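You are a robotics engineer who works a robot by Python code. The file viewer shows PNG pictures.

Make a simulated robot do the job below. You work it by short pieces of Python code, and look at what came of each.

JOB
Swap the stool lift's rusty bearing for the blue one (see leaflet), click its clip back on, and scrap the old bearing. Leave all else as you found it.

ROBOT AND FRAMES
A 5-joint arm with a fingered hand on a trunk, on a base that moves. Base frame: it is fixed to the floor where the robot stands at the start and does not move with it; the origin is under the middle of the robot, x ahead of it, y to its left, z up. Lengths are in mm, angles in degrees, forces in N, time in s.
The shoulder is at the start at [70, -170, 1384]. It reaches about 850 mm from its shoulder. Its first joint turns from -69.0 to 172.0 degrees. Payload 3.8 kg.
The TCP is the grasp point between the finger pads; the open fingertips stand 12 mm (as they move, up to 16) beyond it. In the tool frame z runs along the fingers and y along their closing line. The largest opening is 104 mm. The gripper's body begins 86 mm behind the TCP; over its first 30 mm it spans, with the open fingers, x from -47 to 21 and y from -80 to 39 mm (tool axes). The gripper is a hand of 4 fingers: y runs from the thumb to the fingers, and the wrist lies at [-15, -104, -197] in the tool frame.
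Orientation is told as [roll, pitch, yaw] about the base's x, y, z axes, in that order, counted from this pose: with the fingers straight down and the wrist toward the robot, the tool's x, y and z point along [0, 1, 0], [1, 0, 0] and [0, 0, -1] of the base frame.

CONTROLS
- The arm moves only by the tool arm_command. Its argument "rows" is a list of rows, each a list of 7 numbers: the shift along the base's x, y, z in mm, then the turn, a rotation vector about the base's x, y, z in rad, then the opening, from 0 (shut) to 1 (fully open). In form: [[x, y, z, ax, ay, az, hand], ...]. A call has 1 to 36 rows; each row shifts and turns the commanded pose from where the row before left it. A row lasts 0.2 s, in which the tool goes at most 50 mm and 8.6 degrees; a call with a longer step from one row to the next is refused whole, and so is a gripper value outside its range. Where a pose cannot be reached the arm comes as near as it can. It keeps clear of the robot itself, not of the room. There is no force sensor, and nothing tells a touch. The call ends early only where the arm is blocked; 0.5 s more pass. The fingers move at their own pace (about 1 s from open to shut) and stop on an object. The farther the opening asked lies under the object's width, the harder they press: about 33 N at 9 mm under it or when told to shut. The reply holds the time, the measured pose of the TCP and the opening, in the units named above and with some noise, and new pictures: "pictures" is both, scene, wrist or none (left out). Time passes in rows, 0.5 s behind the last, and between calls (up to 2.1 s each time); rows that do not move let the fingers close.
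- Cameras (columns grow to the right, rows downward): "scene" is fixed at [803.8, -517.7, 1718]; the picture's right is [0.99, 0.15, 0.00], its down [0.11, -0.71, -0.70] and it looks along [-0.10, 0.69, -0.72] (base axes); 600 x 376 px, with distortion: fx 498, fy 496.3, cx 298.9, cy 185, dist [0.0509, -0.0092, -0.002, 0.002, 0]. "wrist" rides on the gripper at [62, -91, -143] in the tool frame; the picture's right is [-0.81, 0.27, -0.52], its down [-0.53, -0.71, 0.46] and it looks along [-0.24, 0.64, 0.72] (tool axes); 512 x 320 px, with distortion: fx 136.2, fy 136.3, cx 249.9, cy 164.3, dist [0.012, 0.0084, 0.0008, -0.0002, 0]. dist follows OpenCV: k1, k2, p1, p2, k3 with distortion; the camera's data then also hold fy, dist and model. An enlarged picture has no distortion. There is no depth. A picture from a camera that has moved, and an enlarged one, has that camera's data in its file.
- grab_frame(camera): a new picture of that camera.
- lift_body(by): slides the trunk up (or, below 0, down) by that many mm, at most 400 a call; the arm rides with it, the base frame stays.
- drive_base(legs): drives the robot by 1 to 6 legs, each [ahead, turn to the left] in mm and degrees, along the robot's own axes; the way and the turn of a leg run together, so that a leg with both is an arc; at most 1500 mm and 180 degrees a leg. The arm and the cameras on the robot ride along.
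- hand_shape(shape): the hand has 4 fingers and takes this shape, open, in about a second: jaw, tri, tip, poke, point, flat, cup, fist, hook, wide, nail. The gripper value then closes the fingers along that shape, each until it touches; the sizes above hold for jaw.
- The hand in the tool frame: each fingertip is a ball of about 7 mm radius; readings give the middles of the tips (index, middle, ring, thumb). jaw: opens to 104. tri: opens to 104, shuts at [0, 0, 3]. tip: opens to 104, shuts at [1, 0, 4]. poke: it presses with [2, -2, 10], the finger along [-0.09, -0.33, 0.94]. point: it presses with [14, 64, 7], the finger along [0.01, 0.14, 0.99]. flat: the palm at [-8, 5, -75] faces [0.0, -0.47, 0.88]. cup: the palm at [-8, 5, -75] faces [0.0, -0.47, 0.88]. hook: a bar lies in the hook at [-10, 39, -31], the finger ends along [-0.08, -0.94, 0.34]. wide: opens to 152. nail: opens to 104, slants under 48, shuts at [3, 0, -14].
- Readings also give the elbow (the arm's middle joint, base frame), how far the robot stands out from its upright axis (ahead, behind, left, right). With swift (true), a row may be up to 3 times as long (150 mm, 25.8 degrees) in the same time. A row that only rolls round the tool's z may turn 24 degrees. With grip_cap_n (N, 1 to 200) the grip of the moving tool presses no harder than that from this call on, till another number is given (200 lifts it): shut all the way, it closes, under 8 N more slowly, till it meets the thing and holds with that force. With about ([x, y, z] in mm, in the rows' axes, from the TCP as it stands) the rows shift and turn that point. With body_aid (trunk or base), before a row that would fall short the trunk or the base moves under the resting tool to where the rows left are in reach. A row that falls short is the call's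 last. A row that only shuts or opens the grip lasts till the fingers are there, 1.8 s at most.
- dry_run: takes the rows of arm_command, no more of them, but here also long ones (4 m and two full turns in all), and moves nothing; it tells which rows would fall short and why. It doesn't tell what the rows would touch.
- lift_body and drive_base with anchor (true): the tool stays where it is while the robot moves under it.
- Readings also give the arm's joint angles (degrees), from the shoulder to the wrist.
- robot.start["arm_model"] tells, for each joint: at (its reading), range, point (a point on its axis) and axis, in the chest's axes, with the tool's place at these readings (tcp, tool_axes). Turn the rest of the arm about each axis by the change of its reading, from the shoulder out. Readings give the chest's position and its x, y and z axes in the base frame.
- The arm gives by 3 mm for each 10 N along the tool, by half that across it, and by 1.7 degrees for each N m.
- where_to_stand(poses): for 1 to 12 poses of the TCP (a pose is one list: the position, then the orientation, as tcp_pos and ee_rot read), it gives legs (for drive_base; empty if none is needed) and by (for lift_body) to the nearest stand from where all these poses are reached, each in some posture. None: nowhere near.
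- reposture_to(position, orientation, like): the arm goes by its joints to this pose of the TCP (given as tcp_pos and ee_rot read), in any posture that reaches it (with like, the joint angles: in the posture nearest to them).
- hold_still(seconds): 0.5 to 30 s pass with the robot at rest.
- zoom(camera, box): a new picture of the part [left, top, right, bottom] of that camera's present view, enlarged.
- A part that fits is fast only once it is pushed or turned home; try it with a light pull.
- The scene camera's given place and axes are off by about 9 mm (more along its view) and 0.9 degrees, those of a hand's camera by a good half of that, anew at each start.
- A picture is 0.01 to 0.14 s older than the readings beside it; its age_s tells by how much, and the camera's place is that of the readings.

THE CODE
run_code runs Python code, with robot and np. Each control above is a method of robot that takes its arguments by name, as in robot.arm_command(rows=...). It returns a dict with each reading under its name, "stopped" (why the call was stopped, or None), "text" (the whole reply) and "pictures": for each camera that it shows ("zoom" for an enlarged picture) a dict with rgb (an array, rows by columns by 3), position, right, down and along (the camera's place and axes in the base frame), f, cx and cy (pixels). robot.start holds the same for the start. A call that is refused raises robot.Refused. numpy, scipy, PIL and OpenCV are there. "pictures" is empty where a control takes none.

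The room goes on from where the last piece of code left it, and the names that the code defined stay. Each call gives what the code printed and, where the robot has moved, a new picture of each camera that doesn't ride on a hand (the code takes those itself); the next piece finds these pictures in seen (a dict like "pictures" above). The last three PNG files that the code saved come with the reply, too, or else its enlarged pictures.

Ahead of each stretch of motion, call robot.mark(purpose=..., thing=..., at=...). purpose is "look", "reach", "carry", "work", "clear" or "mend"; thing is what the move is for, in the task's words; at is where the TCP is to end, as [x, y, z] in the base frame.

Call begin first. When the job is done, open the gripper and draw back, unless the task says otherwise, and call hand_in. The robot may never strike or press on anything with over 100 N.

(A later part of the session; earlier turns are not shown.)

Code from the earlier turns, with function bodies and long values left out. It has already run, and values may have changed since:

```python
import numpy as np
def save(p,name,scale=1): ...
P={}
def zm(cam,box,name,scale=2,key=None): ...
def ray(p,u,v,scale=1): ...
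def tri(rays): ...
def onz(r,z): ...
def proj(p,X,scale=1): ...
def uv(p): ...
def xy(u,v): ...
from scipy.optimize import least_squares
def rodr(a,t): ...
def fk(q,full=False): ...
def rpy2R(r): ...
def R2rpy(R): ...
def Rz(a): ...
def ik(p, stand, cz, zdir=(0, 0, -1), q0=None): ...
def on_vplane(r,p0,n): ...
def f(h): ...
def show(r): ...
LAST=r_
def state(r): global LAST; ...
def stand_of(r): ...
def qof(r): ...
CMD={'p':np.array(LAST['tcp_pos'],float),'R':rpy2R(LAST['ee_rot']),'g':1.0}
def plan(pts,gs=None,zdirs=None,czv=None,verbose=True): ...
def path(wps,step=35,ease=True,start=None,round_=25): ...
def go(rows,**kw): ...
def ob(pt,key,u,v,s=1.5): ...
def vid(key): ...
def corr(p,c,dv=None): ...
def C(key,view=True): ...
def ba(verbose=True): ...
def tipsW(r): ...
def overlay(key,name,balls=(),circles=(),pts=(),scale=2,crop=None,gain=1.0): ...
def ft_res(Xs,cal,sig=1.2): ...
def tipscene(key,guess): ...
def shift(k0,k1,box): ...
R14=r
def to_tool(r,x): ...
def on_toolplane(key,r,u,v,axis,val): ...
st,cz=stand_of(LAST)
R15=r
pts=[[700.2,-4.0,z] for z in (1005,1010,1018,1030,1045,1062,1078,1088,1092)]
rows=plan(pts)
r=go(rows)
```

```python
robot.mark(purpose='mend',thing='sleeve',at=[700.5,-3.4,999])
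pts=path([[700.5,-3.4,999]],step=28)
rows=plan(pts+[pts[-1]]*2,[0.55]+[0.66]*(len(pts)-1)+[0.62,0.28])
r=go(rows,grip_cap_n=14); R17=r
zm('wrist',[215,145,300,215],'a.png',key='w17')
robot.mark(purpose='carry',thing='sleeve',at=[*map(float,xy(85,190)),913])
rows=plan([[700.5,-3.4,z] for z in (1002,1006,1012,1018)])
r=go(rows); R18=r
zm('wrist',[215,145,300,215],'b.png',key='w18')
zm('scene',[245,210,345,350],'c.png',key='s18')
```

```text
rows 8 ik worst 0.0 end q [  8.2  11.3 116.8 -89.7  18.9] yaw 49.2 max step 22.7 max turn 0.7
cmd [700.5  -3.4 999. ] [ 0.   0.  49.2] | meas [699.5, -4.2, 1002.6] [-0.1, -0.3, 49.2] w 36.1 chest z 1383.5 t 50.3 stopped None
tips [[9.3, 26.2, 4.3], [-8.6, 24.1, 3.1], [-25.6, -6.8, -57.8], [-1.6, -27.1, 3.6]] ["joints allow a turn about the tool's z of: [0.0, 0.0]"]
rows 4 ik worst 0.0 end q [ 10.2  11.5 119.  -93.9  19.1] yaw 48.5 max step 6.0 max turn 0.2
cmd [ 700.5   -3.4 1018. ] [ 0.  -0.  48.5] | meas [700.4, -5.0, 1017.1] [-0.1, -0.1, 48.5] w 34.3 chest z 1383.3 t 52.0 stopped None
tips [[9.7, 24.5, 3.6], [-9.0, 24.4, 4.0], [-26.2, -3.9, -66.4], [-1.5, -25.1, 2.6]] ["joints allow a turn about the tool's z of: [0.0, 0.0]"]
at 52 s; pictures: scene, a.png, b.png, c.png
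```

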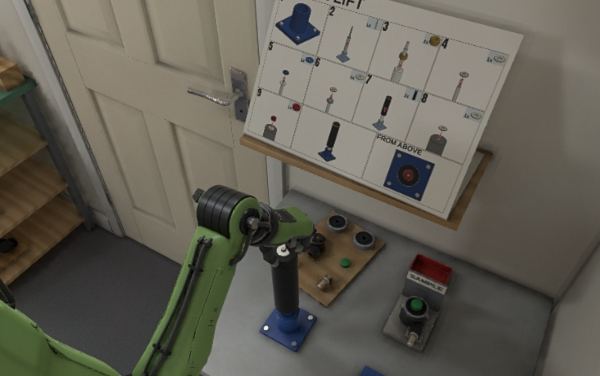

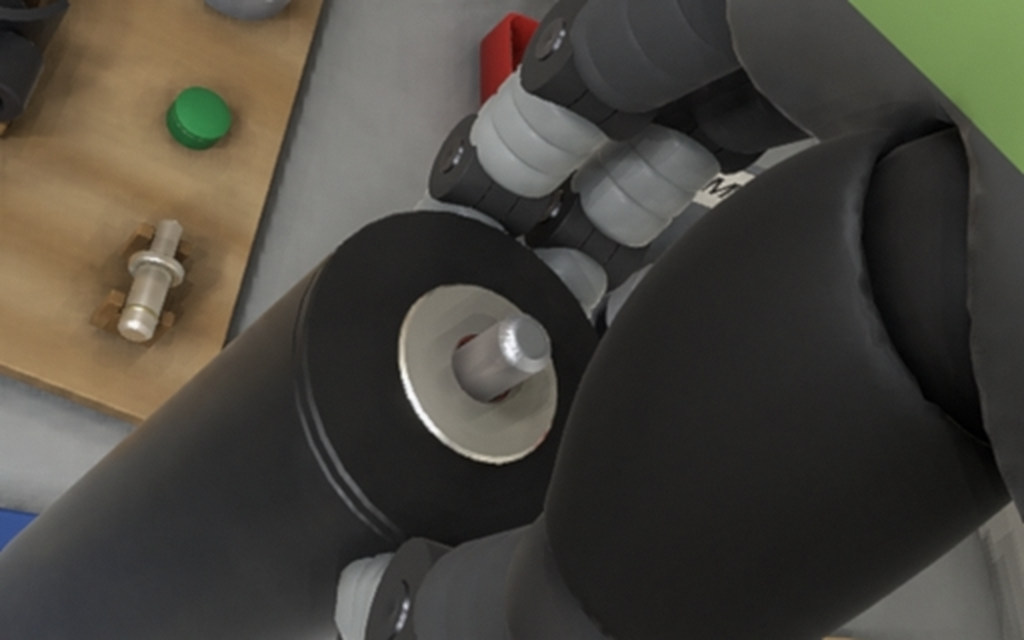

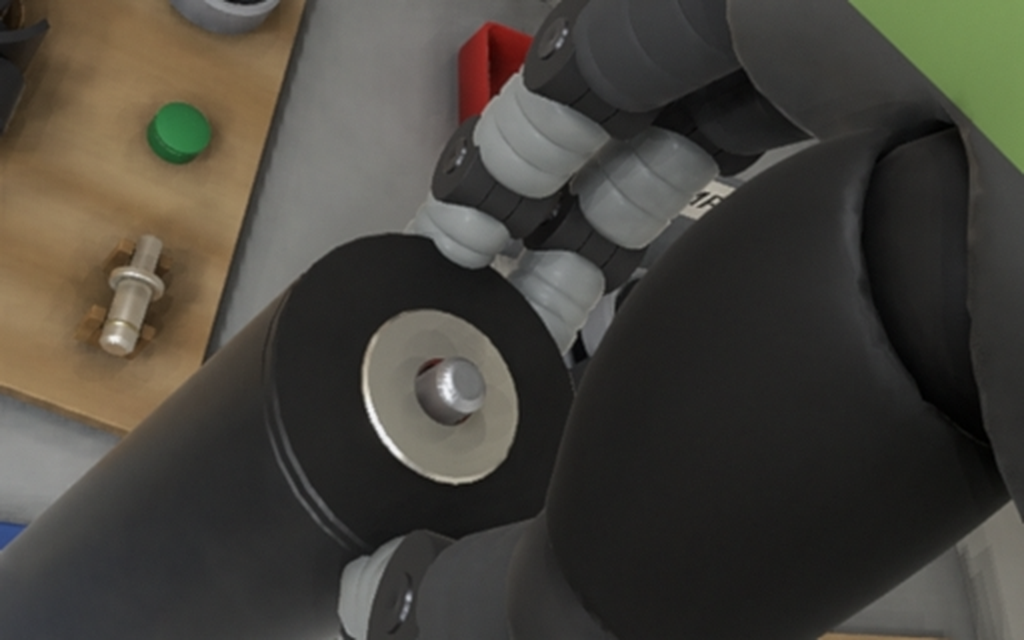

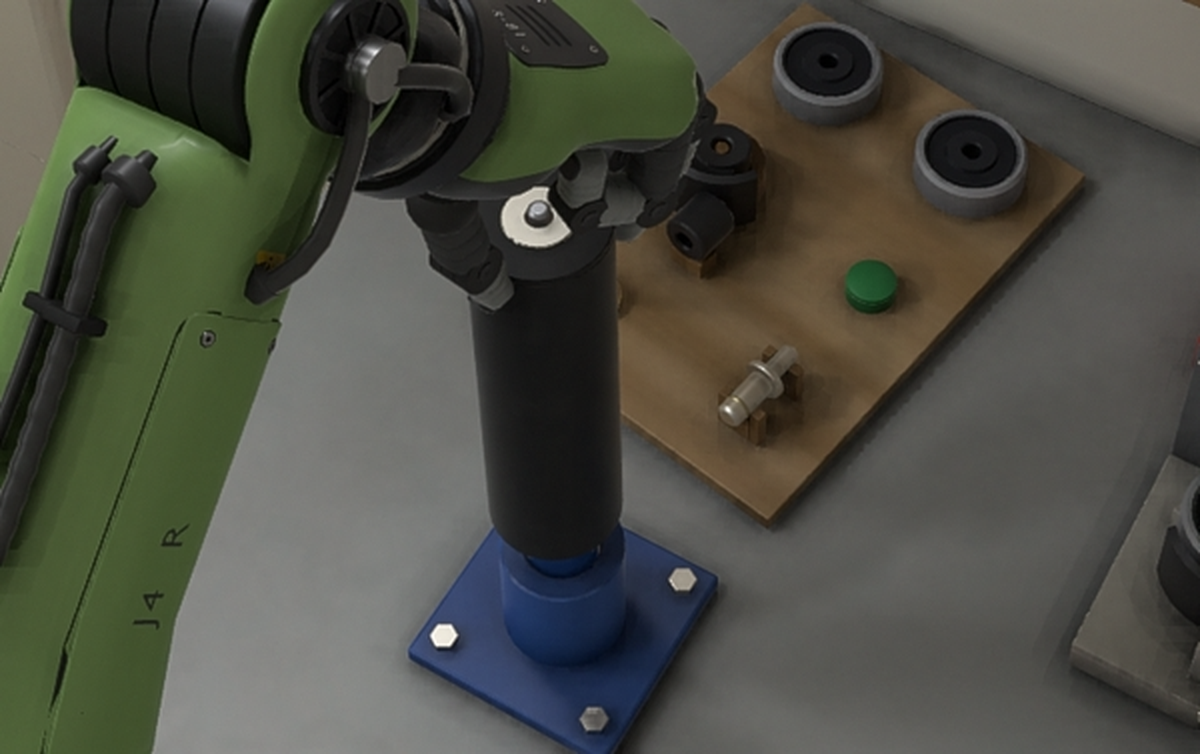

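```python
z=robot.zoom(camera='wrist',box=[215,145,300,215]); P['w19']=z['pictures']['zoom']; print(z['text']); save(P['w19'],'a.png',2)
r=state(robot.hold_still(seconds=1.0)); show(r); R19=r
zm('wrist',[215,145,300,215],'b.png',key='w20')
zm('scene',[255,225,325,285],'c.png',key='s20')
print(shift('w18','w19',(350,300,530,495)),shift('w18','w20',(350,300,530,495)))
```

```text
4.58 times; it has an f, cx and cy of its own
{'stopped': None, 't': 53.0, 'tcp_pos': [700.6, -4.9, 1017.4], 'ee_rot': [-0.1, -0.1, 48.5], 'gripper_width': 34.3, 'shape': 'tri', 'joint angles': [9.9, 11.7, 0.0, 119.4, 0.0, -93.9, 19.3], 'robot x, y, heading': [286.4, -366.3, 66.0], 'chest position': [285.5, -366.8, 1383.3], 'fingertips': [[9.7, 24.5, 3.6], [-9.0, 24.4, 4.0], [-26.2, -3.9, -66.4], [-1.5, -25.1, 2.6]]}
(0, 0, 1.0) (0, 0, 0.99)
at 53 s; pictures: scene, a.png, b.png, c.png
```

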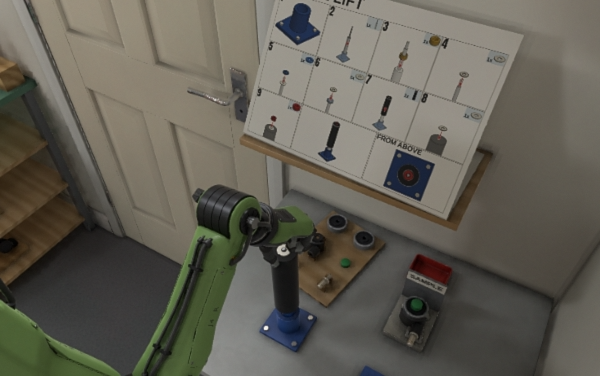

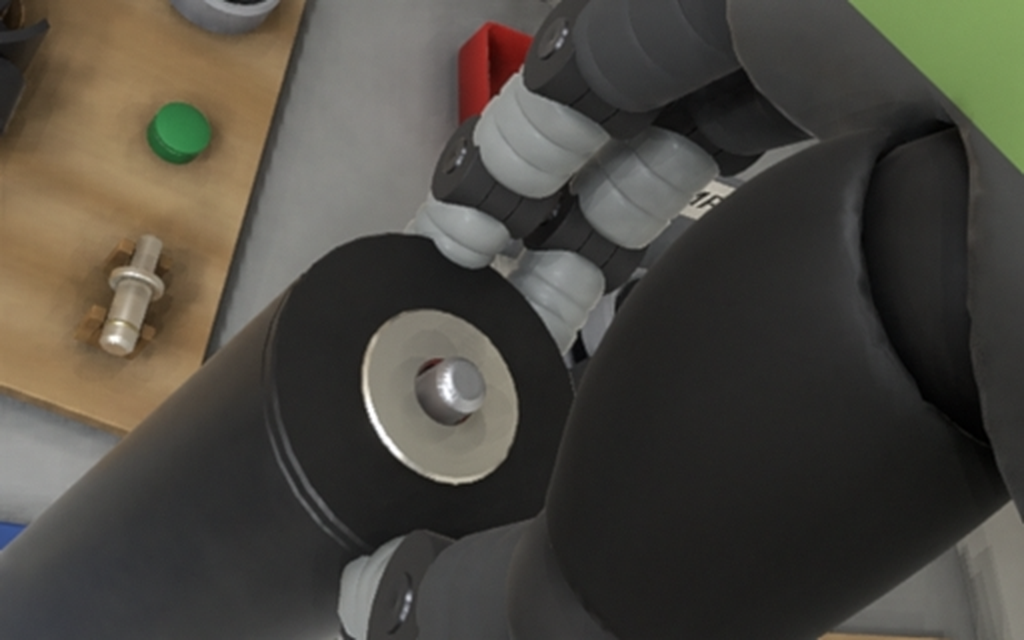

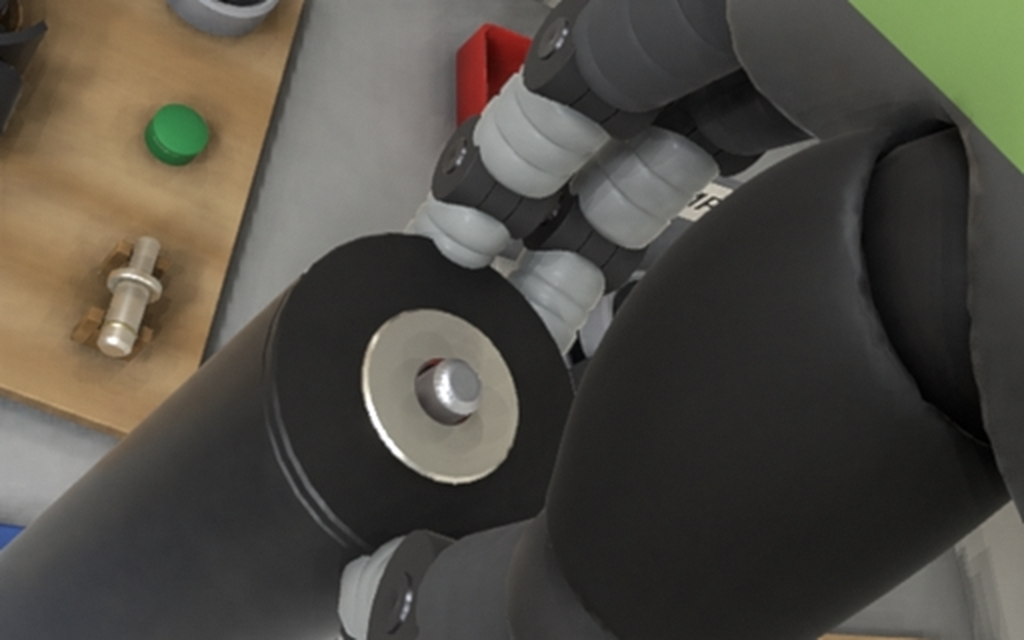

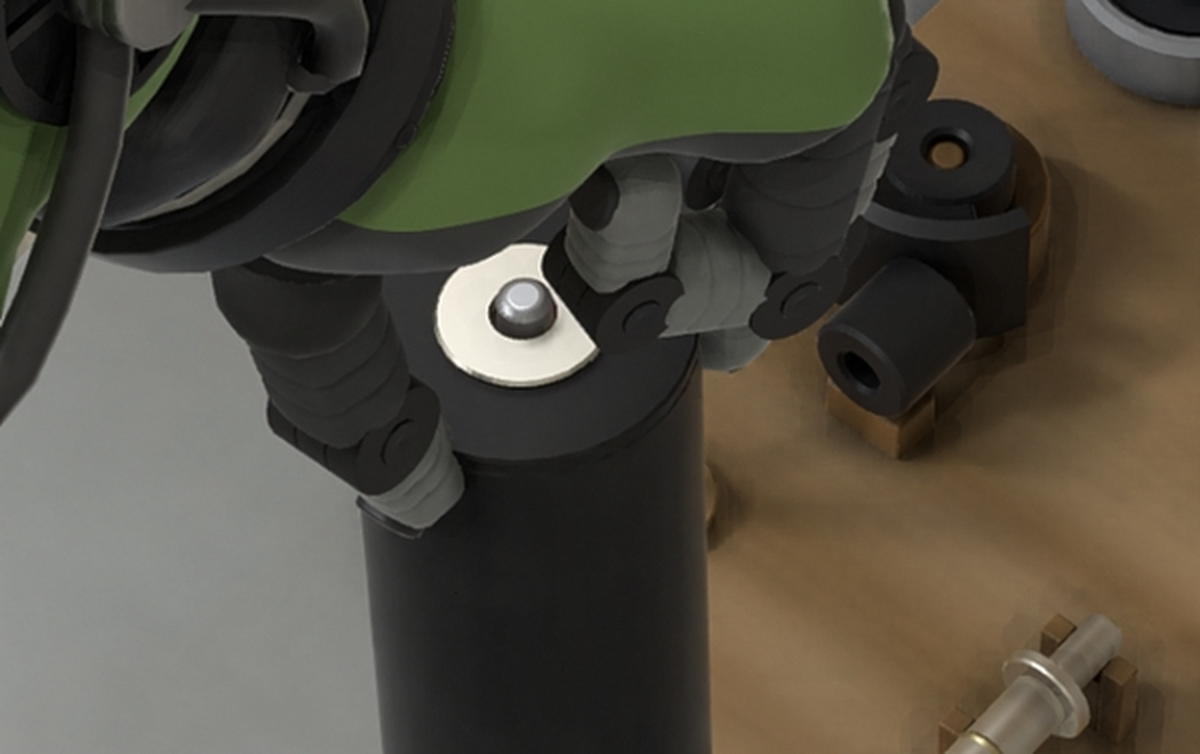

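```python
with np.printoptions(precision=2,suppress=True):
    w,e=tri([ray(C('s20'),523,313,2),ray(C('w20'),441,396,2)]); print('washer',w,e,to_tool(R19,w))
    t,e=tri([ray(C('s20'),521,295,2),ray(C('w20'),463,382,2)]); print('tip',t,e)
zm('scene',[255,285,325,335],'a.png',key='s20b')
overlay('s20b','a.png',circles=[([701.2,-2.8,855],24.3),([701.2,-2.8,828],24.3)],gain=1.8)
overlay('s20','b.png',[(a,7) for a in tipsW(R19)],circles=[(w,12.25),(w-[0,0,1.6],24.3)],gain=1.8)
overlay('w20','c.png',[(a,7) for a in tipsW(R19)],circles=[(w,12.25),(w-[0,0,1.6],24.3)],gain=1.8)
```

```text
washer [ 697.05   -2.43 1023.16] [np.float64(0.9099783072707704), np.float64(0.9099783072707512)] [ 4.28 -0.49 -5.77]
tip [ 697.18   -2.61 1028.16] [np.float64(0.45940092645651875), np.float64(0.4594009264562)]
at 53 s; pictures: a.png, b.png, c.png
```

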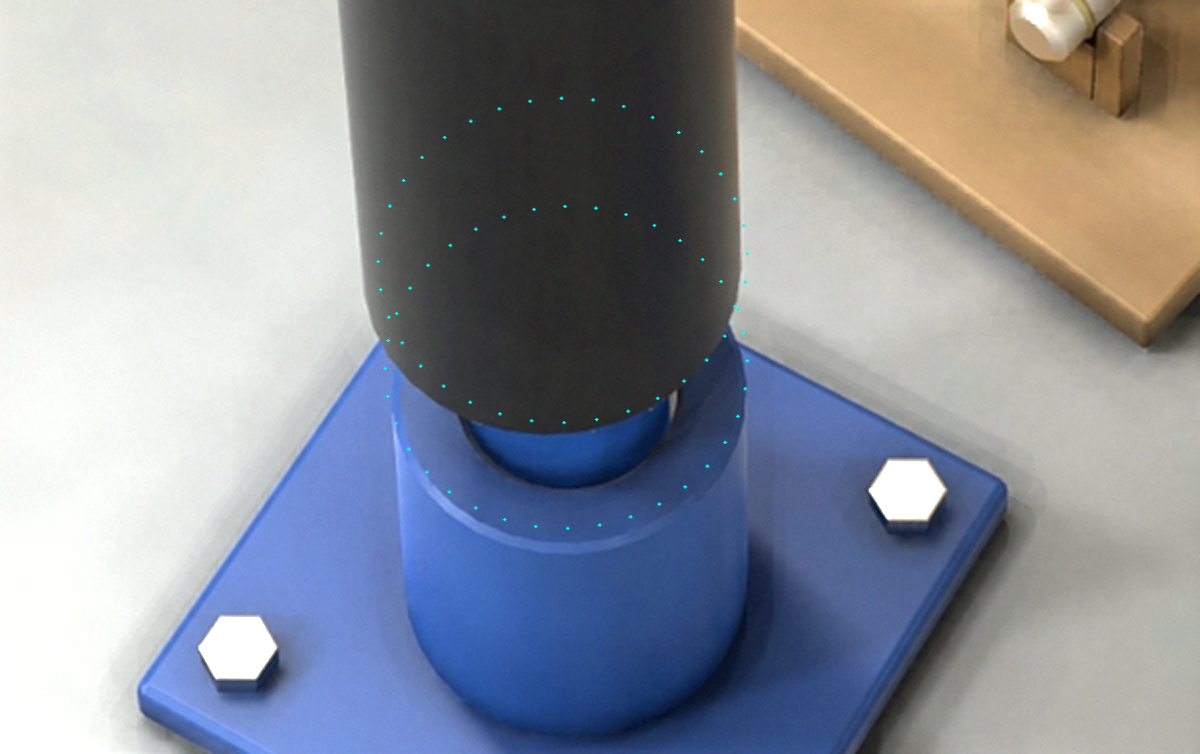

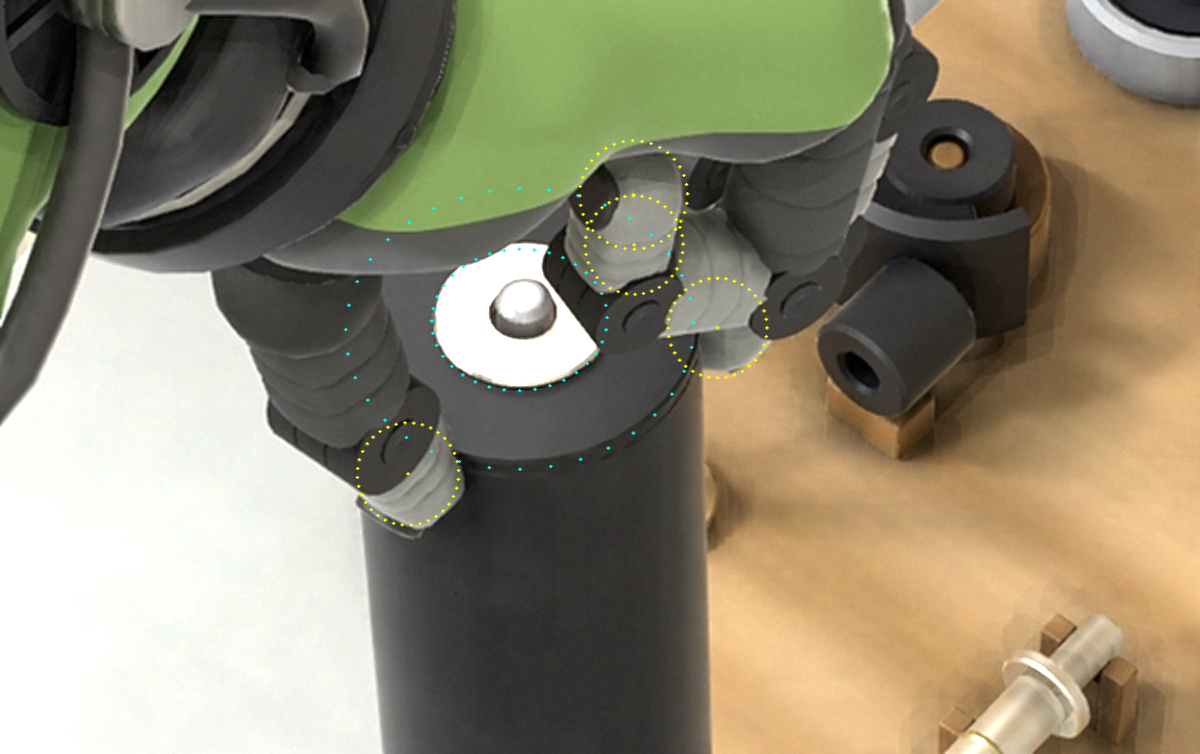

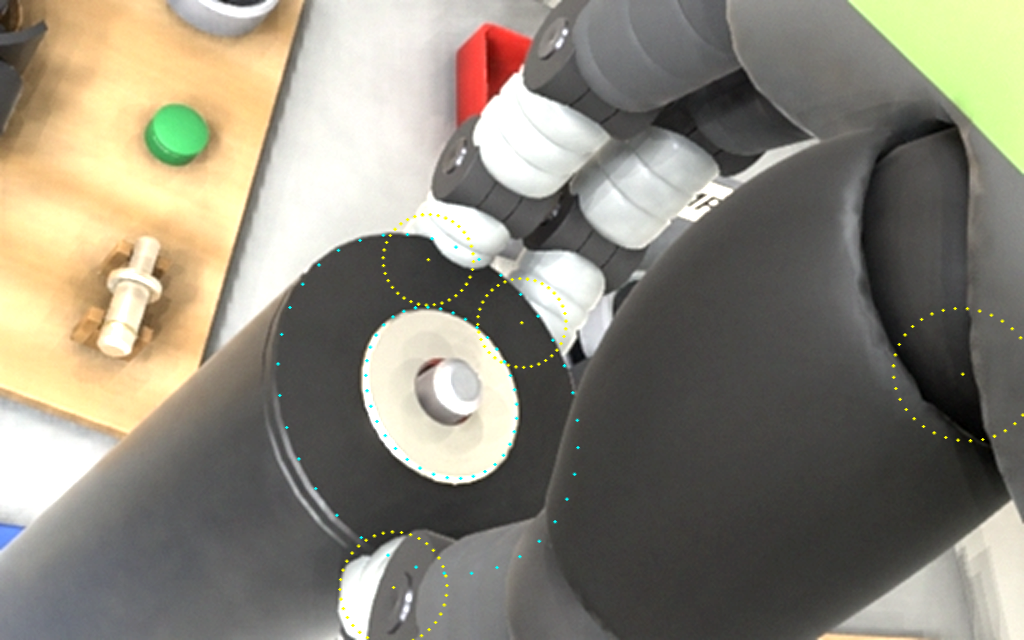

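```python
pts=[[703.2,-4.3,1018.5],[703.6,-4.4,1021]]+[[703.6,-4.4,z] for z in (1026,1033,1043,1056,1070,1084,1094,1098)]
rows=plan(pts)
r=go(rows); R21=r
zm('wrist',[215,145,300,215],'a.png',key='w21')
zm('scene',[245,190,345,350],'b.png',key='s21')
print(shift('w18','w21',(365,300,530,495)))
```

```text
rows 10 ik worst 0.0 end q [  20.    12.5  125.4 -110.5   19.8] yaw 45.7 max step 14.0 max turn 0.6
cmd [ 703.6   -4.4 1098. ] [-0.   0.  45.7] | meas [703.8, -4.4, 1097.3] [-0.1, -0.1, 45.8] w 34.4 chest z 1383.3 t 55.2 stopped None
tips [[9.7, 24.5, 3.6], [-9.0, 24.4, 4.0], [-26.2, -3.9, -66.4], [-1.5, -25.1, 2.6]] ["joints allow a turn about the tool's z of: [0.0, 0.0]"]
(1, -1, 0.79)
at 55 s; pictures: scene, a.png, b.png
```

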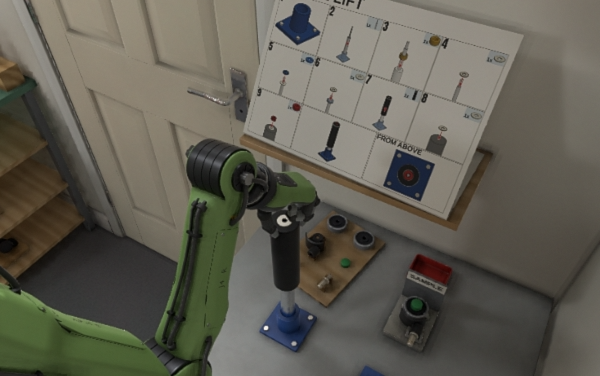

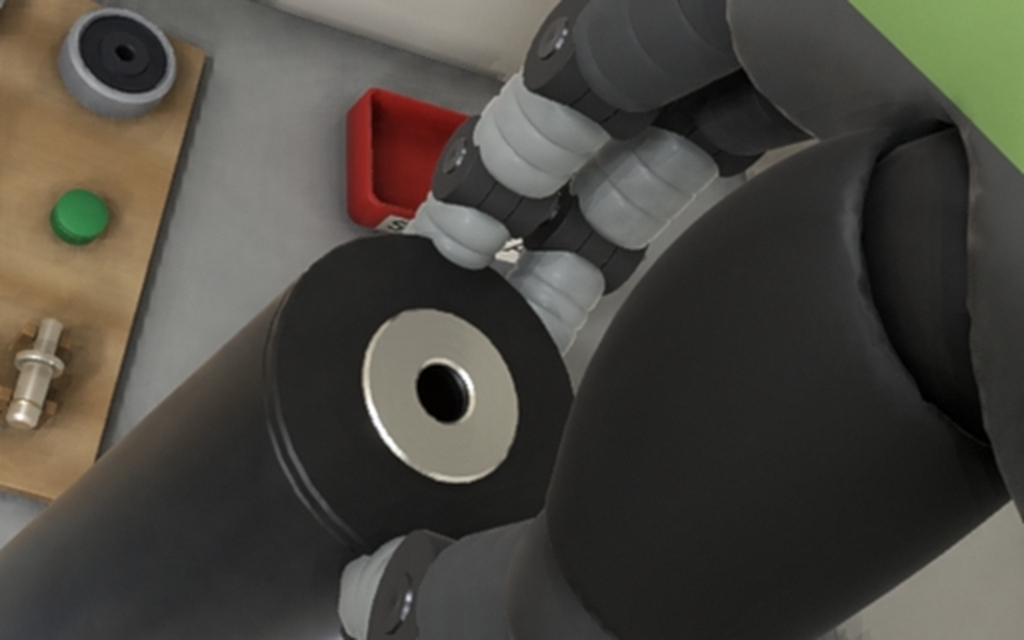

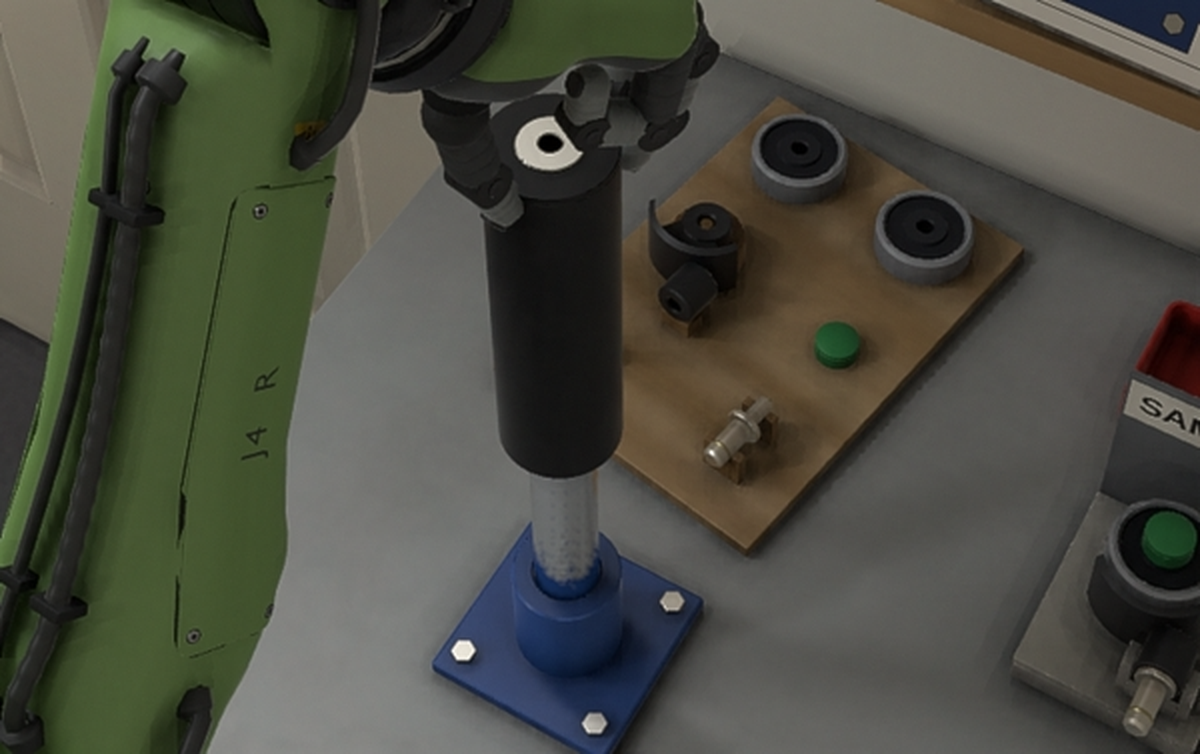

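```python
def trunk(by):
    z0=LAST['tcp_pos'][2]
    r=state(robot.lift_body(by=by)); CMD['p']=CMD['p']+[0,0,by]
    print('trunk',by,'cmd',CMD['p'],'meas',r['tcp_pos'],r['ee_rot'],'chest',r['chest position'],r['trunk travel left (down, up)'],'t',r['t'],r['stopped'])
    return r
r=trunk(103); R22=r
zm('wrist',[165,145,300,240],'a.png',key='w22')
zm('scene',[240,150,340,290],'b.png',key='s22')
zm('scene',[255,215,325,275],'c.png',key='s22b')
```

```text
trunk 103 cmd [ 703.6   -4.4 1201. ] meas [703.5, -2.6, 1200.3] [-0.2, -0.1, 45.7] chest [284.9, -366.0, 1486.3] [-939.0, 1.0] t 57.0 None
at 57 s; pictures: scene, a.png, b.png, c.png
```

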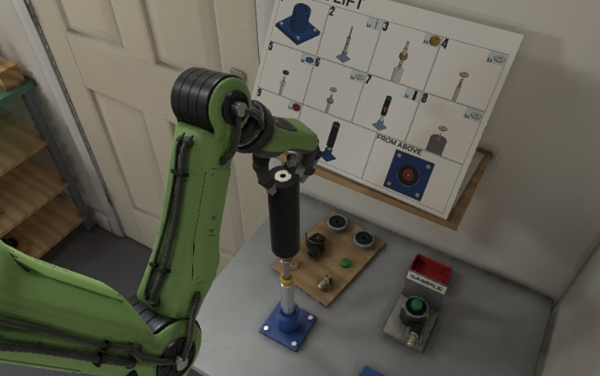

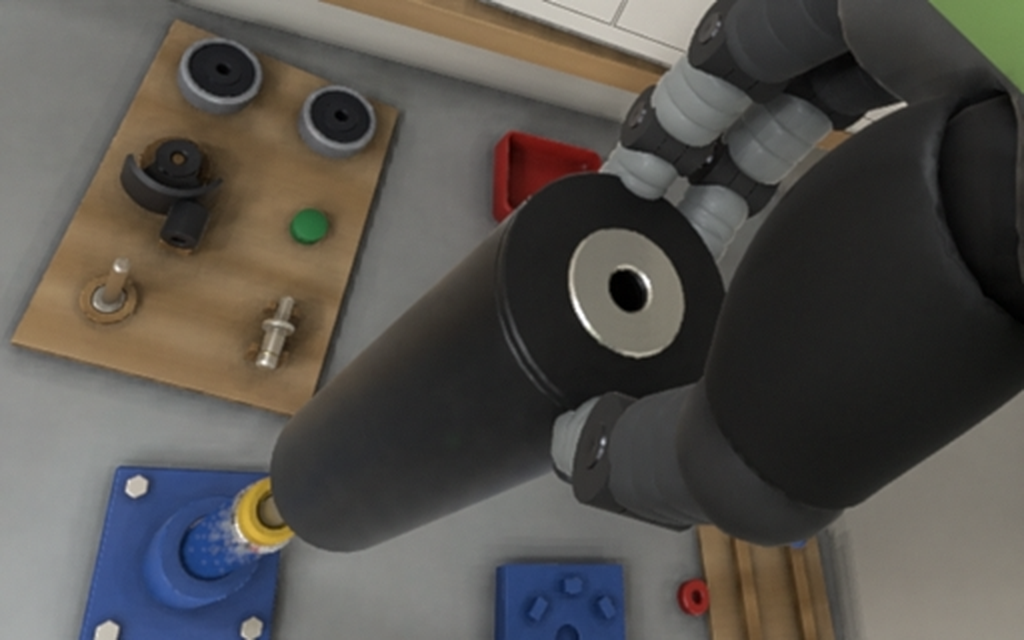

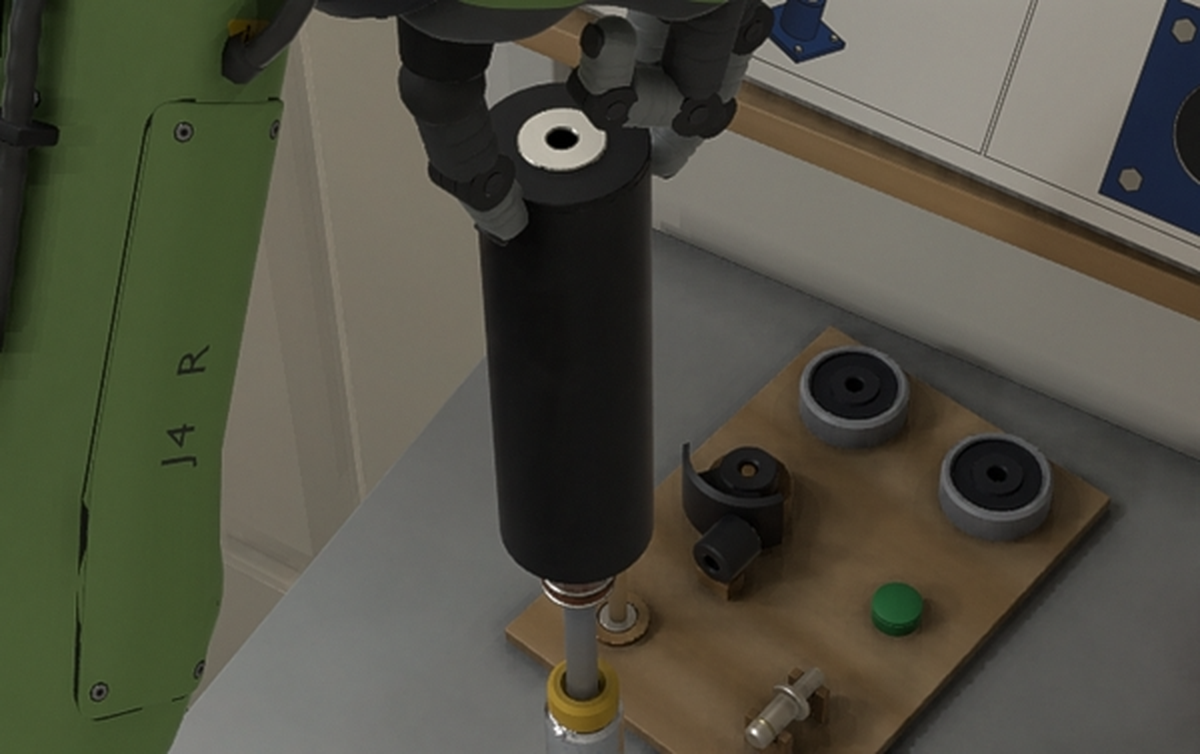

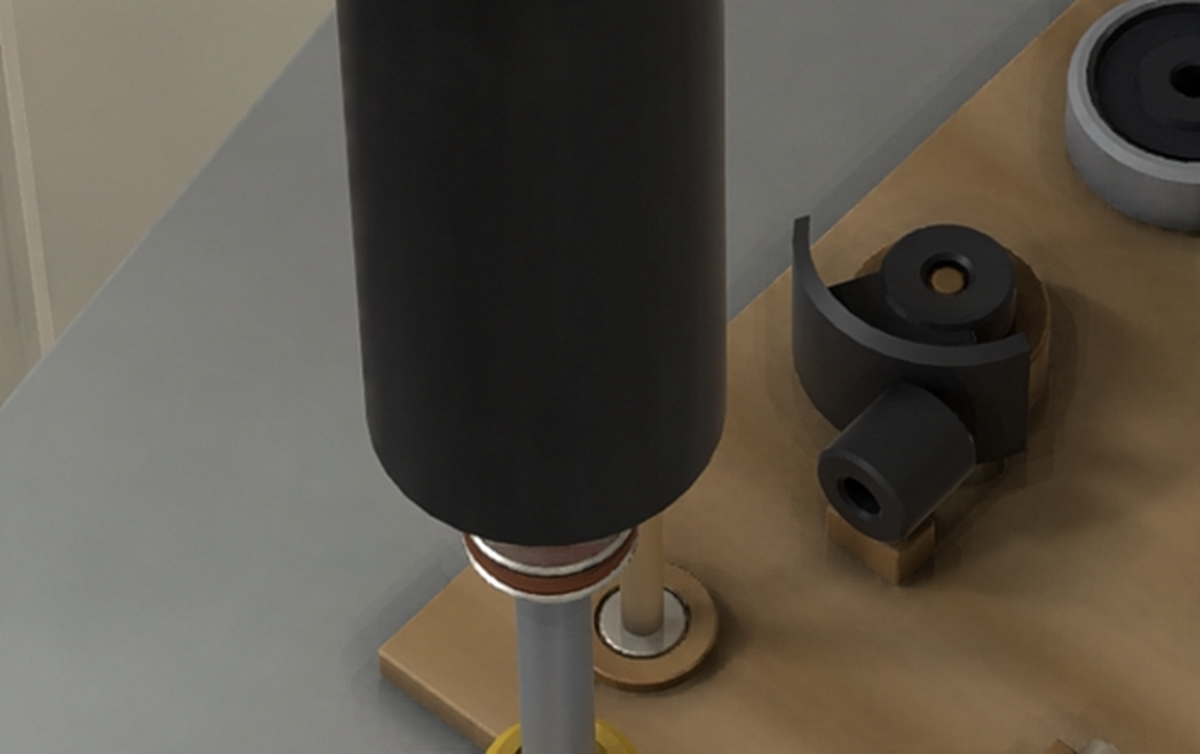

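```python
def fit_circle(obs,x0,r=None,z=None):
    """obs: list of (key,u,v) edge points of a level circle"""
    def f(x):
        rr=x[3] if r is None else r; zz=x[2] if z is None else z
        return [np.linalg.norm(onz(ray(C(k),u,v,2),zz)[:2]-x[:2])-rr for k,u,v in obs]+[1e-3*(x[2]-x0[2]),1e-3*(x[3]-x0[3])]
    s=least_squares(f,np.array(x0,float)); return s.x,np.abs(s.fun).max()
with np.printoptions(precision=2,suppress=True):
    b,e=fit_circle([('s22b',548,545),('s22b',450,521),('s22b',388,470),('s22b',660,510),('s22b',712,458),('w22',272,470),('w22',290,526),('w22',335,551)],[701,-3,1036,24.3],r=24.3); print('bottom',b,e,to_tool(R22,b[:3]))
    w,e=tri([ray(C('s22'),562,138,2),ray(C('w22'),629,290,2)]); print('washer',w,e,to_tool(R22,w))
SB=to_tool(R22,b[:3])
if b[2]>1033:
    SL=xy(85,190)
    pts=path([[*SL,1201],[*SL,1040]],step=30,round_=25)
    rows=plan(pts); print(robot.dry_run(rows=rows)['text'])
```

```text
bottom [ 700.77   -1.41 1032.04   24.3 ] 0.6632220610668362 [  3.38  -1.35 168.25]
washer [ 699.81    0.71 1204.32] [np.float64(0.07929887895304696), np.float64(0.07929887895292821)] [ 4.94 -0.2  -4.03]
at 57 s; pictures: none, as the robot has not moved
```

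```python
SL=xy(85,190)
pts=path([[703.6,-4.4,1210],[*(0.45*np.array([703.6,-4.4])+0.55*SL),1208],[*SL,1170],[*SL,1043]],step=26,round_=25)
pts=[np.array([703.6,-4.4,1206])]+pts[1:]
print(np.array(pts))
rows=plan(pts); d=robot.dry_run(rows=rows)['text']; print(d)
if 'would fall short' not in d:
    r=go(rows)
    r=trunk(-103); R23=r
    zm('wrist',[165,145,300,240],'a.png',key='w23')
    zm('scene',[200,215,310,315],'b.png',key='s23')
    zm('scene',[255,220,325,275],'c.png',key='s23b')
```

```text
[[ 703.6   -4.4 1206. ]
 [ 688.9    5.  1209.5]
 [ 669.    17.6 1208.8]
 [ 649.5   29.9 1204.8]
 [ 631.8   41.2 1194.4]
 [ 615.7   51.4 1180.7]
 [ 604.7   58.4 1161.4]
 [ 602.5   59.8 1138.2]
 [ 602.5   59.8 1114.7]
 [ 602.5   59.8 1091.2]
 [ 602.5   59.8 1067.7]
 [ 602.5   59.8 1051.2]
 [ 602.5   59.8 1043. ]]
rows 13 ik worst 0.0 end q [  7.6  -4.8 105.8 -76.7  -7.9] yaw 73.0 max step 23.5 max turn 6.0
every row is in reach
fingertips at the last pose, as now bent (base frame): [[601.0, 87.0, 1039.0], [617.0, 81.0, 1039.0], [626.0, 49.0, 1109.0], [596.0, 36.0, 1040.0]]
cmd [ 602.5   59.8 1043. ] [-0.  0. 73.] | meas [603.9, 60.7, 1042.2] [-0.1, 0.2, 73.2] w 34.4 chest z 1486.4 t 60.0 stopped None
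tips [[9.7, 24.5, 3.6], [-9.0, 24.4, 4.0], [-26.2, -3.9, -66.4], [-1.5, -25.1, 2.6]] ["joints allow a turn about the tool's z of: [0.0, 0.0]"]
trunk -103 cmd [602.5  59.8 940. ] meas [601.8, 61.7, 939.3] [0.0, 0.1, 73.4] chest [284.5, -365.7, 1384.2] [-836.0, 104.0] t 61.8 None
at 62 s; pictures: scene, a.png, b.png, c.png
```

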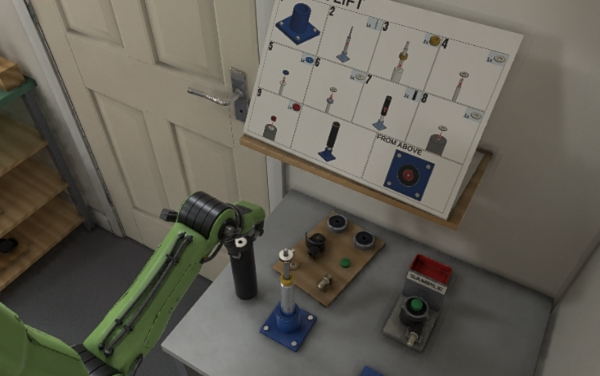

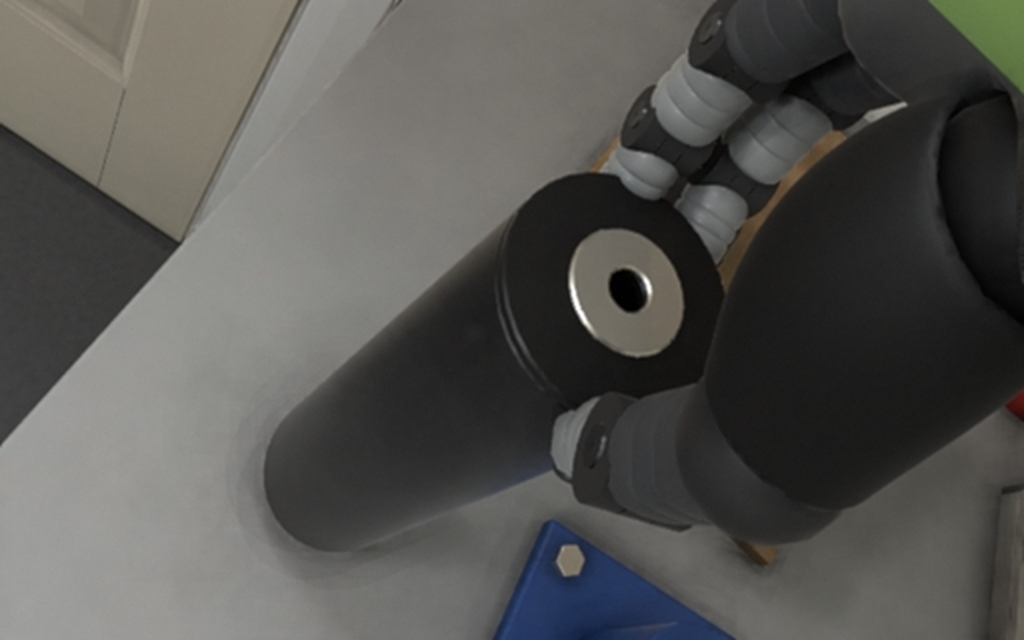

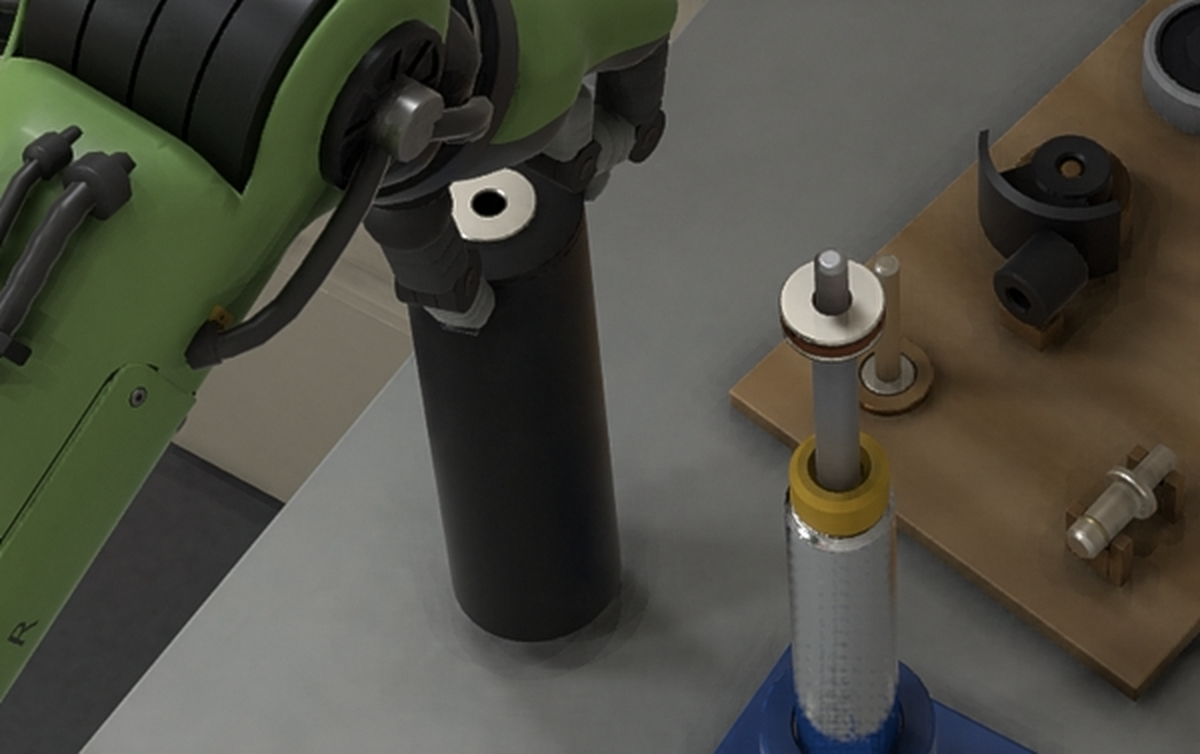

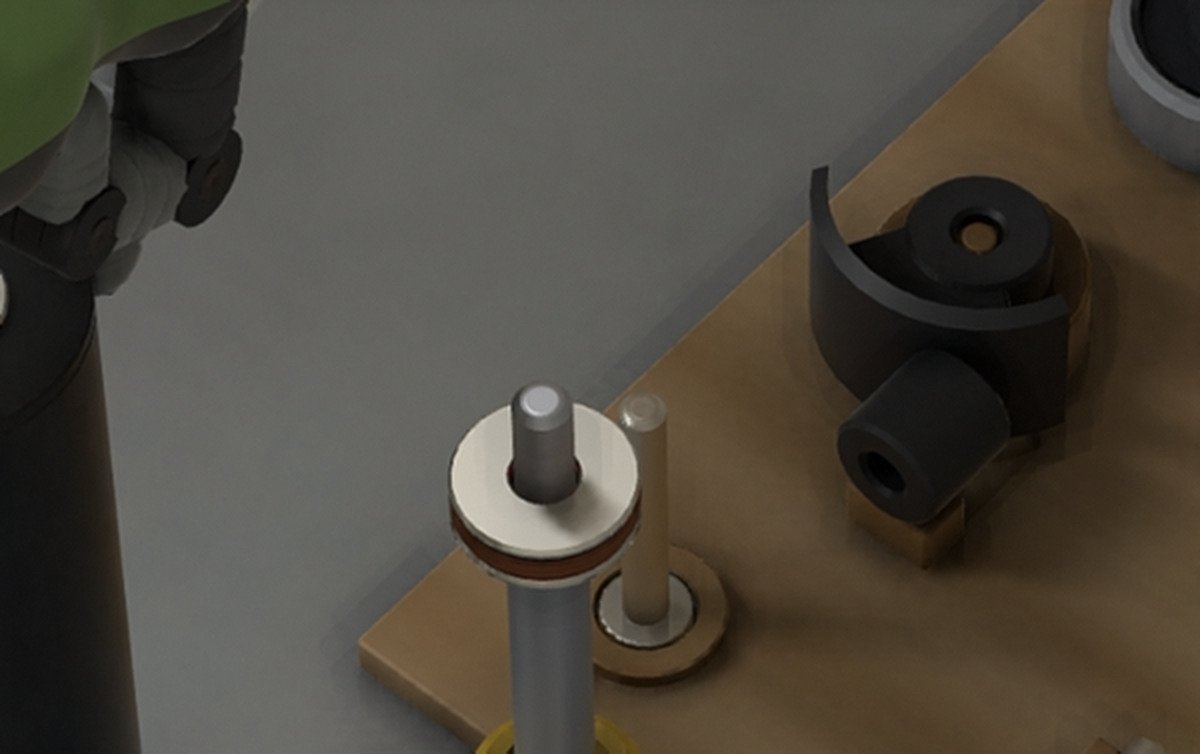

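```python
rows=plan([[*SL,z] for z in (935,931.5,929.3,928)])
r=go(rows); R24=r
zm('wrist',[165,145,300,240],'a.png',key='w24')
zm('scene',[200,215,310,315],'b.png',key='s24')
zm('scene',[274,243,298,267],'c.png',key='s24b')
print(shift('w23','w24',(560,220,690,365)))
```

```text
rows 4 ik worst 0.0 end q [  7.   -4.7 103.9 -74.1  -7.7] yaw 72.8 max step 5.0 max turn 0.2
cmd [602.5  59.8 928. ] [ 0.   0.  72.8] | meas [601.9, 60.9, 928.0] [0.1, 0.1, 72.9] w 34.1 chest z 1384.2 t 63.4 stopped None
tips [[10.7, 25.3, 4.2], [-9.4, 24.1, 3.3], [-26.2, -3.9, -66.4], [-2.1, -25.1, 2.8]] ["joints allow a turn about the tool's z of: [0.0, 0.0]"]
(-1, 0, 0.99)
at 63 s; pictures: scene, a.png, b.png, c.png
```

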